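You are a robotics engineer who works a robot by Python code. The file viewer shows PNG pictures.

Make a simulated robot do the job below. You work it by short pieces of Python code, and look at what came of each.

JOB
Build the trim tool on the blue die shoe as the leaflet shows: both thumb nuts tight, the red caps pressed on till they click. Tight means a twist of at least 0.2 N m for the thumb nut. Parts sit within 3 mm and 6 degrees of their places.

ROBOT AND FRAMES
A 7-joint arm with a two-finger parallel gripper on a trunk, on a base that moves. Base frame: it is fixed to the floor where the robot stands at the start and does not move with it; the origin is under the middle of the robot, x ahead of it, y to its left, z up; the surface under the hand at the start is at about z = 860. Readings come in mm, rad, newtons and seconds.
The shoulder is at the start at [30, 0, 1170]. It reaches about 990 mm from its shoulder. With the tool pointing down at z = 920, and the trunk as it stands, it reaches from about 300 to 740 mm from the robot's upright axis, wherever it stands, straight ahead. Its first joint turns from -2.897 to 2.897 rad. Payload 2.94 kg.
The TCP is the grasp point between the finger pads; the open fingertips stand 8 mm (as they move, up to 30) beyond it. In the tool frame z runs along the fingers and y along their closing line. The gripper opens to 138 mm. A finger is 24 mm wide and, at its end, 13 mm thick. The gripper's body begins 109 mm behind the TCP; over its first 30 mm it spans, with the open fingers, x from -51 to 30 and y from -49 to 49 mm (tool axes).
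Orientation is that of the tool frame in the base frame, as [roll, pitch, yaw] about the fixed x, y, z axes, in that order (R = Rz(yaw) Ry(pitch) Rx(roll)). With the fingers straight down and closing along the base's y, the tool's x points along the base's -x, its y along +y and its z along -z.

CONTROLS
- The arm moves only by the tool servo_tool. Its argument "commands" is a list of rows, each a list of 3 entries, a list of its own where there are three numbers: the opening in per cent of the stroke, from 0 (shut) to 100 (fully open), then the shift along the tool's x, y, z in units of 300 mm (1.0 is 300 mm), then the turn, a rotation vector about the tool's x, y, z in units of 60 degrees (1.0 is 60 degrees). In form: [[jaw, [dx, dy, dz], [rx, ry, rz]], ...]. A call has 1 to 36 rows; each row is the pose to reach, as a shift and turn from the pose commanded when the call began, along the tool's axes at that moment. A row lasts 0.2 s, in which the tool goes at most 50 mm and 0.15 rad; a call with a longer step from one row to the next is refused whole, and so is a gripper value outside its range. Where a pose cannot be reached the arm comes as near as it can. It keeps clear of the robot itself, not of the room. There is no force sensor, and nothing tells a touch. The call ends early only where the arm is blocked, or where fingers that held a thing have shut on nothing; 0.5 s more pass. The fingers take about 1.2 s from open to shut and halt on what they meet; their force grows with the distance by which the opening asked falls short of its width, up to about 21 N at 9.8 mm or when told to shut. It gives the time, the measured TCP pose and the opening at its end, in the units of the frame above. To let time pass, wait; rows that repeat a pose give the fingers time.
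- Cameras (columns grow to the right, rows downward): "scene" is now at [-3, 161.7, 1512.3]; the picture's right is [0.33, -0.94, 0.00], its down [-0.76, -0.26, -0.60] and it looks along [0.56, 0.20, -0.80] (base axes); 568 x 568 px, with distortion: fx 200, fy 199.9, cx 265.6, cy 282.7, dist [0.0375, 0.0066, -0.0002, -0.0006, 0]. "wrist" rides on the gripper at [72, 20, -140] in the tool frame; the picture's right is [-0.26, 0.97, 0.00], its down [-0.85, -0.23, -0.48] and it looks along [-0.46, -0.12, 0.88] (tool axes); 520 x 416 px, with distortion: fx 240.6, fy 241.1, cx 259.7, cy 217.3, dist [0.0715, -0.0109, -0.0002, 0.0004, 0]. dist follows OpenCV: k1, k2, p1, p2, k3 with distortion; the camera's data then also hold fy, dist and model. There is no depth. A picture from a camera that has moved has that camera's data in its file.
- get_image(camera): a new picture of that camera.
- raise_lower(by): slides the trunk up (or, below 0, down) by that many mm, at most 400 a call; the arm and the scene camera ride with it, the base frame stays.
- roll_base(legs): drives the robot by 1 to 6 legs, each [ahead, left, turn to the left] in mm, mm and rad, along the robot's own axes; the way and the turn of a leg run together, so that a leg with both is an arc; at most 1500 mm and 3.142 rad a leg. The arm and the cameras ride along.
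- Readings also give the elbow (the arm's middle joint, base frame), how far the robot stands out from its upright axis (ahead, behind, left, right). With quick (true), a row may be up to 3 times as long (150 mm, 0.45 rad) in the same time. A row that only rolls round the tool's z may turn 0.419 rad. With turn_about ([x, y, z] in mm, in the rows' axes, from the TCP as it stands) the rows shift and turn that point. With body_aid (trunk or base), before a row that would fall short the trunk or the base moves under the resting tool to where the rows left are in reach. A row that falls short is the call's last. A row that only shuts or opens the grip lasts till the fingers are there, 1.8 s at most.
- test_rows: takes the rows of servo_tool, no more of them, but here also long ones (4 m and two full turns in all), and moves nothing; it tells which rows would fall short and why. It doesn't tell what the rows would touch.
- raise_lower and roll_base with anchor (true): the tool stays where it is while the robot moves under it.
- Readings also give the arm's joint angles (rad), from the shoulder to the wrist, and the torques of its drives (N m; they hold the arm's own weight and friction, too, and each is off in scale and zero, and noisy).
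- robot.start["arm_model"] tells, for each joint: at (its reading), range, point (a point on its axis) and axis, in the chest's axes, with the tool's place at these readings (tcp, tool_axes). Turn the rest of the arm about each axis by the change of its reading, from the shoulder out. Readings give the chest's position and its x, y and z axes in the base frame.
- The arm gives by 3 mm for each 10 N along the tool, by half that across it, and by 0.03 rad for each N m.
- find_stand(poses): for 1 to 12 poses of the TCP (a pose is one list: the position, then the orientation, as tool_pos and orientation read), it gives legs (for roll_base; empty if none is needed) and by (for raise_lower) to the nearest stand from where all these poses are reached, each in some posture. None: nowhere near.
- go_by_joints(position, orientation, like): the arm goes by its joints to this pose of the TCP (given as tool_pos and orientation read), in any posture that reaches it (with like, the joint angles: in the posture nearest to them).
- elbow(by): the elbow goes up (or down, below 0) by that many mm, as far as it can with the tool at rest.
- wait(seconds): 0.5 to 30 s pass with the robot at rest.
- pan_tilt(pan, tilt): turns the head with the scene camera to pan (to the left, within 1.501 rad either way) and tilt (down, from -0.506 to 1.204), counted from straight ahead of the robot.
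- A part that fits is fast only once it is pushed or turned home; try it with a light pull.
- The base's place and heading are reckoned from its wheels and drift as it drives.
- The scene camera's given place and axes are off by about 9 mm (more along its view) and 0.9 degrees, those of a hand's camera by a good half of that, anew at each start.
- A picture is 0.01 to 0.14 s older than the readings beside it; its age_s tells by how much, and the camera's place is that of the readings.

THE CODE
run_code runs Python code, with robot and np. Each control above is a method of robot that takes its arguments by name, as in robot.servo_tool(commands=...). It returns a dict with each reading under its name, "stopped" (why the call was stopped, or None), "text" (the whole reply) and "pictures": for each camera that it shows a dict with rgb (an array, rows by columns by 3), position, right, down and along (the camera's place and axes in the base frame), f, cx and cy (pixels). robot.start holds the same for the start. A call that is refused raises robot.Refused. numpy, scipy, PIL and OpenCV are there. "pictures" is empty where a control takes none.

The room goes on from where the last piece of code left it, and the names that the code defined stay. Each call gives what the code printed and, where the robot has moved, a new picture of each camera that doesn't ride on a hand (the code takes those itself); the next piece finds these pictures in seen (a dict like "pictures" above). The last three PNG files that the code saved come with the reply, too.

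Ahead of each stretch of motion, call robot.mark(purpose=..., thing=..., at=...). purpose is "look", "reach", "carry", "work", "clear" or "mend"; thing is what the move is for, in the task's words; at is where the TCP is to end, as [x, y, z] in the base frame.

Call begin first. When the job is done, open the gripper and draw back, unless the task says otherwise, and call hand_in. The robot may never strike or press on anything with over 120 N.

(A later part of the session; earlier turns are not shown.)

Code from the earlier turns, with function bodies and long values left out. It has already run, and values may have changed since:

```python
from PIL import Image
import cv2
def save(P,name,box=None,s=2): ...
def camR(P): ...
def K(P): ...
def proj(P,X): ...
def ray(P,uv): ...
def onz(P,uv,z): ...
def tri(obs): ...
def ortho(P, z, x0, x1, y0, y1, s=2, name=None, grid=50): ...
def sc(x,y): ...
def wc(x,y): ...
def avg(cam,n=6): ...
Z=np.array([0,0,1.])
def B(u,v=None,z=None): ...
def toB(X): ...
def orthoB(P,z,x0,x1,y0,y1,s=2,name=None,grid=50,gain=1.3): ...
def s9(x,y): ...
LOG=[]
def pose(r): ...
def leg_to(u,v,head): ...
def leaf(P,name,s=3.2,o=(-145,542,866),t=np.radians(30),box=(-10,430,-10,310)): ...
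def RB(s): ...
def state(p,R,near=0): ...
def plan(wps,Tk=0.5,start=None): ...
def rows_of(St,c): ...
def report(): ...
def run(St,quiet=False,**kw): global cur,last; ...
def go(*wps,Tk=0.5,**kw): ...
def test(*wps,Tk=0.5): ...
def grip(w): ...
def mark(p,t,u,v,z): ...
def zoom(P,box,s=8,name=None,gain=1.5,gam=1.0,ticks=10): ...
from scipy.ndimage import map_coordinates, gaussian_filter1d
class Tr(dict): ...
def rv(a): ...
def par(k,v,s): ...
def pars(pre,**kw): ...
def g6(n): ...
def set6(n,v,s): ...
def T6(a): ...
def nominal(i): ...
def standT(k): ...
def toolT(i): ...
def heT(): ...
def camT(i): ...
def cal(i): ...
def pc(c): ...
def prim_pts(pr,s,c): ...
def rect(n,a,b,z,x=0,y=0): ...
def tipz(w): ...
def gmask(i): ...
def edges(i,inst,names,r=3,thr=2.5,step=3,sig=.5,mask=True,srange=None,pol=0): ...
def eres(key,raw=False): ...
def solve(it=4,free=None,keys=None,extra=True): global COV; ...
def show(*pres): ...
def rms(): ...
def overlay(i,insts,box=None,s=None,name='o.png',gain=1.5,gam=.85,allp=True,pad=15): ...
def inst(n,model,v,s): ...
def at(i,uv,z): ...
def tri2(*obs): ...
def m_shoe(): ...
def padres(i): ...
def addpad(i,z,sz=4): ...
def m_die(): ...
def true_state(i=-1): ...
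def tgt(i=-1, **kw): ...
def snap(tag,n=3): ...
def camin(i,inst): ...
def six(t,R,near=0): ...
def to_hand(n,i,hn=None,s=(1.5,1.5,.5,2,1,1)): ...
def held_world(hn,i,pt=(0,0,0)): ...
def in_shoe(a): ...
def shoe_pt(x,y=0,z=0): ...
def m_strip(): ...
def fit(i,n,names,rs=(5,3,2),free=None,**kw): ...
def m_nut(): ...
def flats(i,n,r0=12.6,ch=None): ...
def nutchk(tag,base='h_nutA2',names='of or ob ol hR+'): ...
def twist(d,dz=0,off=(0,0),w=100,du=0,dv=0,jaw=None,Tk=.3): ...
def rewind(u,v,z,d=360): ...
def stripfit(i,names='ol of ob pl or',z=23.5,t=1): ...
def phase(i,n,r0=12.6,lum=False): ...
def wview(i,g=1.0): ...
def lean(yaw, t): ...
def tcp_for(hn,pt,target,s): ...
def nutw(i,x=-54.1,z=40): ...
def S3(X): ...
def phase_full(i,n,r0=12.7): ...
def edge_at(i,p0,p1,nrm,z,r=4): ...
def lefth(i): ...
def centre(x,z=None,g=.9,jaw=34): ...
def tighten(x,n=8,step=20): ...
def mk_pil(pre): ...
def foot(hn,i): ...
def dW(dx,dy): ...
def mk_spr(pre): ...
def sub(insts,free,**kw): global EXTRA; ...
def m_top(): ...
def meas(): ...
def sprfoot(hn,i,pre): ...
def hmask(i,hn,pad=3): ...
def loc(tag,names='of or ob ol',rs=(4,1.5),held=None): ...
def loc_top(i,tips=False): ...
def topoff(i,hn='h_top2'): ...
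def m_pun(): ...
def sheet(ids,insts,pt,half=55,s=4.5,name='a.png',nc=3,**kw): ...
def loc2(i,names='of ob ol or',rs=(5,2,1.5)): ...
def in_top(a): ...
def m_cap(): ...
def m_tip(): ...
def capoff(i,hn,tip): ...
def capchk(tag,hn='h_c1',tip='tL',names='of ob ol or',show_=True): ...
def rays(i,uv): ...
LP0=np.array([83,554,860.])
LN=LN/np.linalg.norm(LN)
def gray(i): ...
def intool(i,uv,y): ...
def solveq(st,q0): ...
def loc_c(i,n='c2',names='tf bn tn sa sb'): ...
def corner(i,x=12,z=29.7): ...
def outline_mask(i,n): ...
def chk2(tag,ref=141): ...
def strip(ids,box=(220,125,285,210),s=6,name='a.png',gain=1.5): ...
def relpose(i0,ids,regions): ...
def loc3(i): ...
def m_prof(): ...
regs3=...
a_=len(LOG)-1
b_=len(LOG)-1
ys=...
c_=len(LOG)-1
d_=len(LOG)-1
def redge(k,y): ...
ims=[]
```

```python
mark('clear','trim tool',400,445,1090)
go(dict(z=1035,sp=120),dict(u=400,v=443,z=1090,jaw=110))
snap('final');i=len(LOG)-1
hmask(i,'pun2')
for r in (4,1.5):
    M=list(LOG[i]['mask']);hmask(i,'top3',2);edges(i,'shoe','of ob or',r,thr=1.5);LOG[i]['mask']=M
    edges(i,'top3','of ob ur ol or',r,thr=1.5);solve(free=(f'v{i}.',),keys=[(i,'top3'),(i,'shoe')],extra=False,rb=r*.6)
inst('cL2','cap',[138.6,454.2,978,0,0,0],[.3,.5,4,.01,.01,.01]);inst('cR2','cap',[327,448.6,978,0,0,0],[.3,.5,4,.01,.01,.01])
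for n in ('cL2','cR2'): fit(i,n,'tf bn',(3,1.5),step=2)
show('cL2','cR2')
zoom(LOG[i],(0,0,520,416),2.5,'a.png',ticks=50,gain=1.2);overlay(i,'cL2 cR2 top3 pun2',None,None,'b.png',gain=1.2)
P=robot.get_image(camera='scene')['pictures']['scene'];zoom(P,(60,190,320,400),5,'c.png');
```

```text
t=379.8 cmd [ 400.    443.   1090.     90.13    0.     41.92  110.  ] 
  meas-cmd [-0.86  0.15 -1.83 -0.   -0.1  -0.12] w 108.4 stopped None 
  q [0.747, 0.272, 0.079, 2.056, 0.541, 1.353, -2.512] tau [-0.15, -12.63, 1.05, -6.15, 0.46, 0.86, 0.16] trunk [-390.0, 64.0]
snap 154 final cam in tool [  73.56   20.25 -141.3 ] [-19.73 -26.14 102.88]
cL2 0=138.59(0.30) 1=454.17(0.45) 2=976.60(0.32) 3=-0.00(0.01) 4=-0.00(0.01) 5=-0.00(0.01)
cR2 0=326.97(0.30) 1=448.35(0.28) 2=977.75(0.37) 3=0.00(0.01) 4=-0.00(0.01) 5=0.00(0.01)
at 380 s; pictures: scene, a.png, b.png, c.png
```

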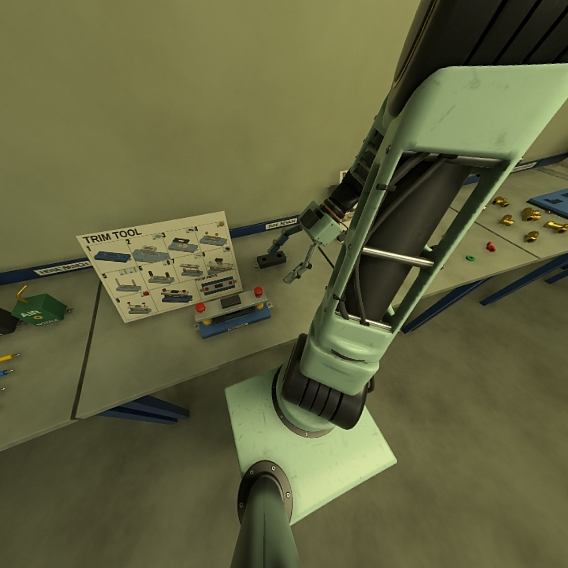

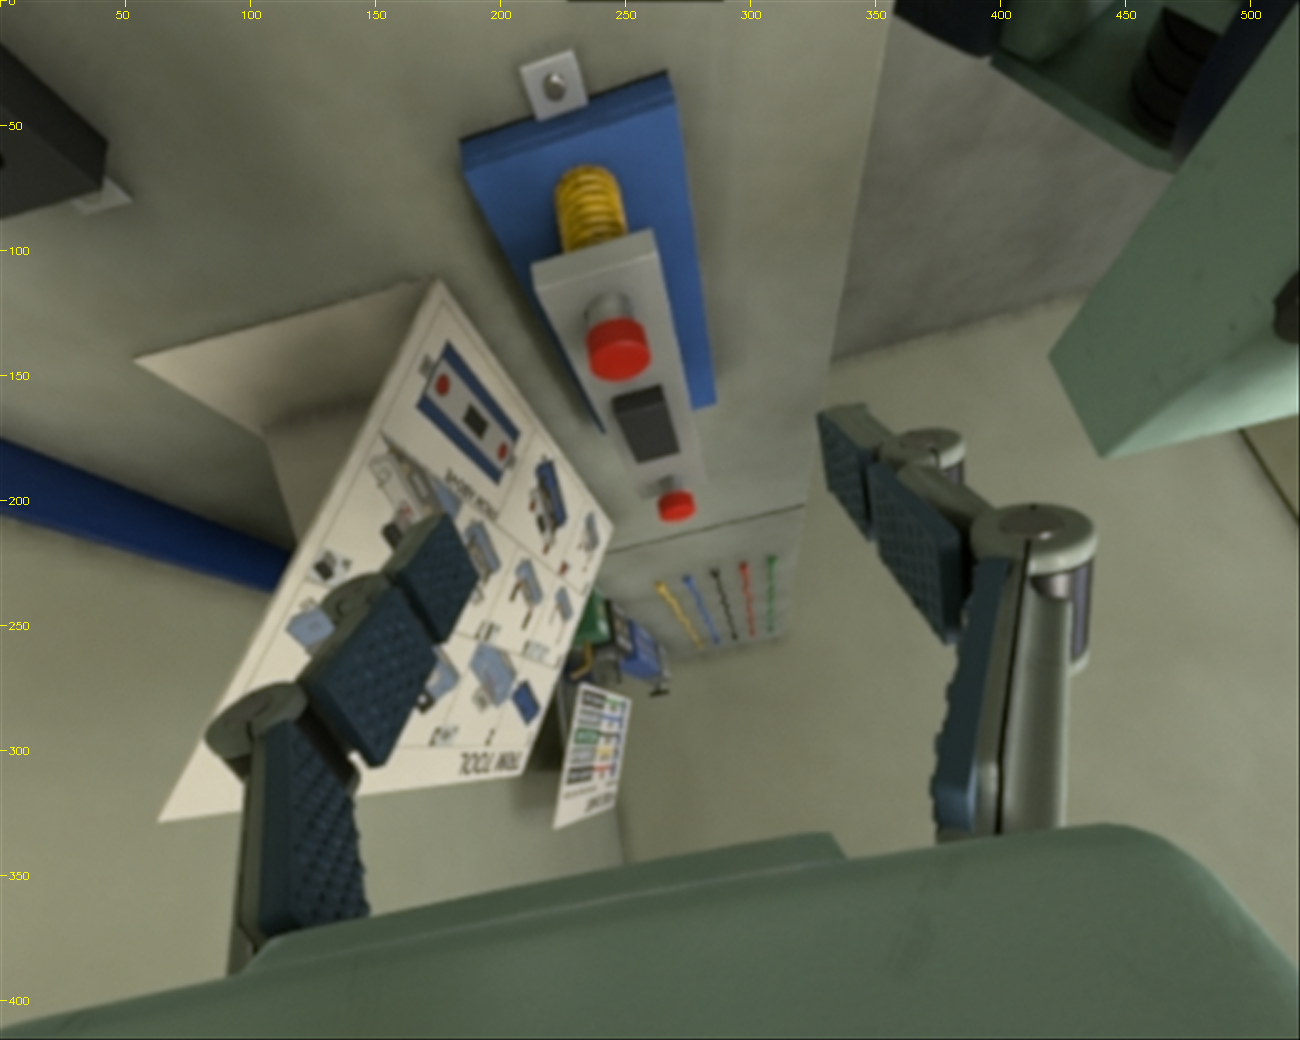

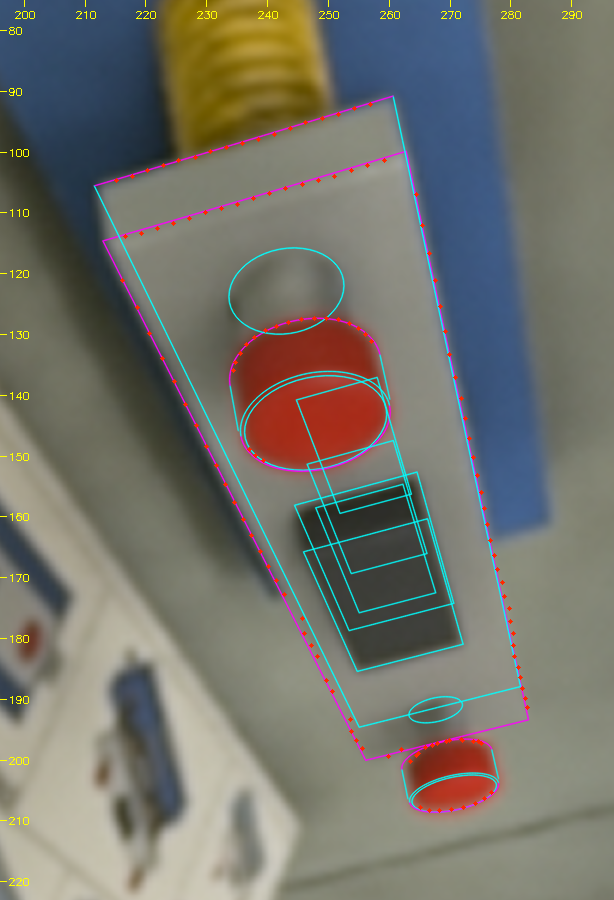

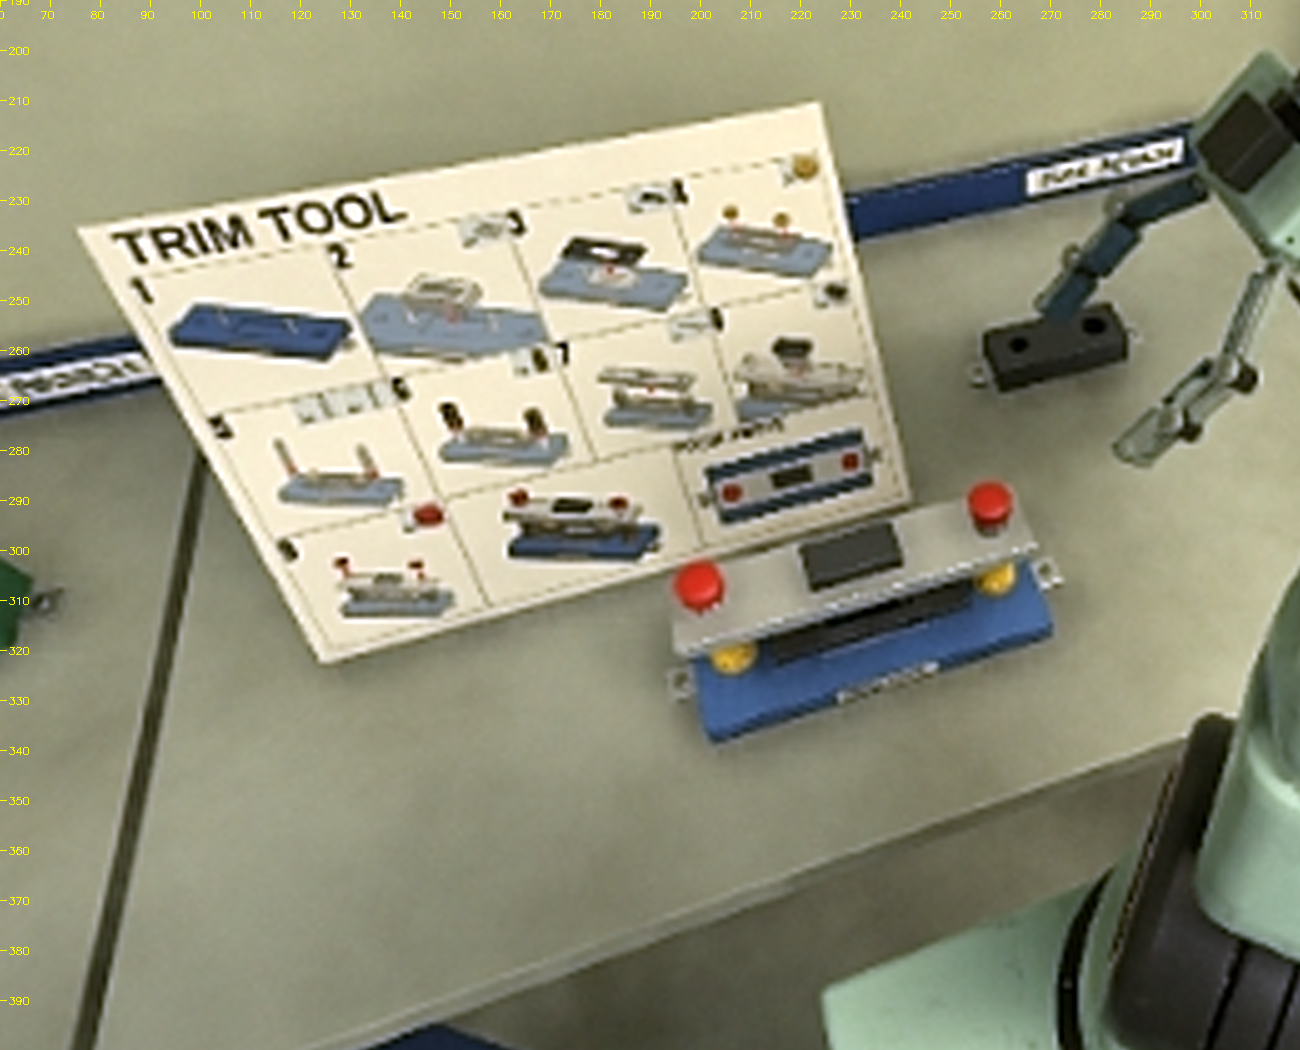

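Request:
hand_in()

```text
Handed in.
```

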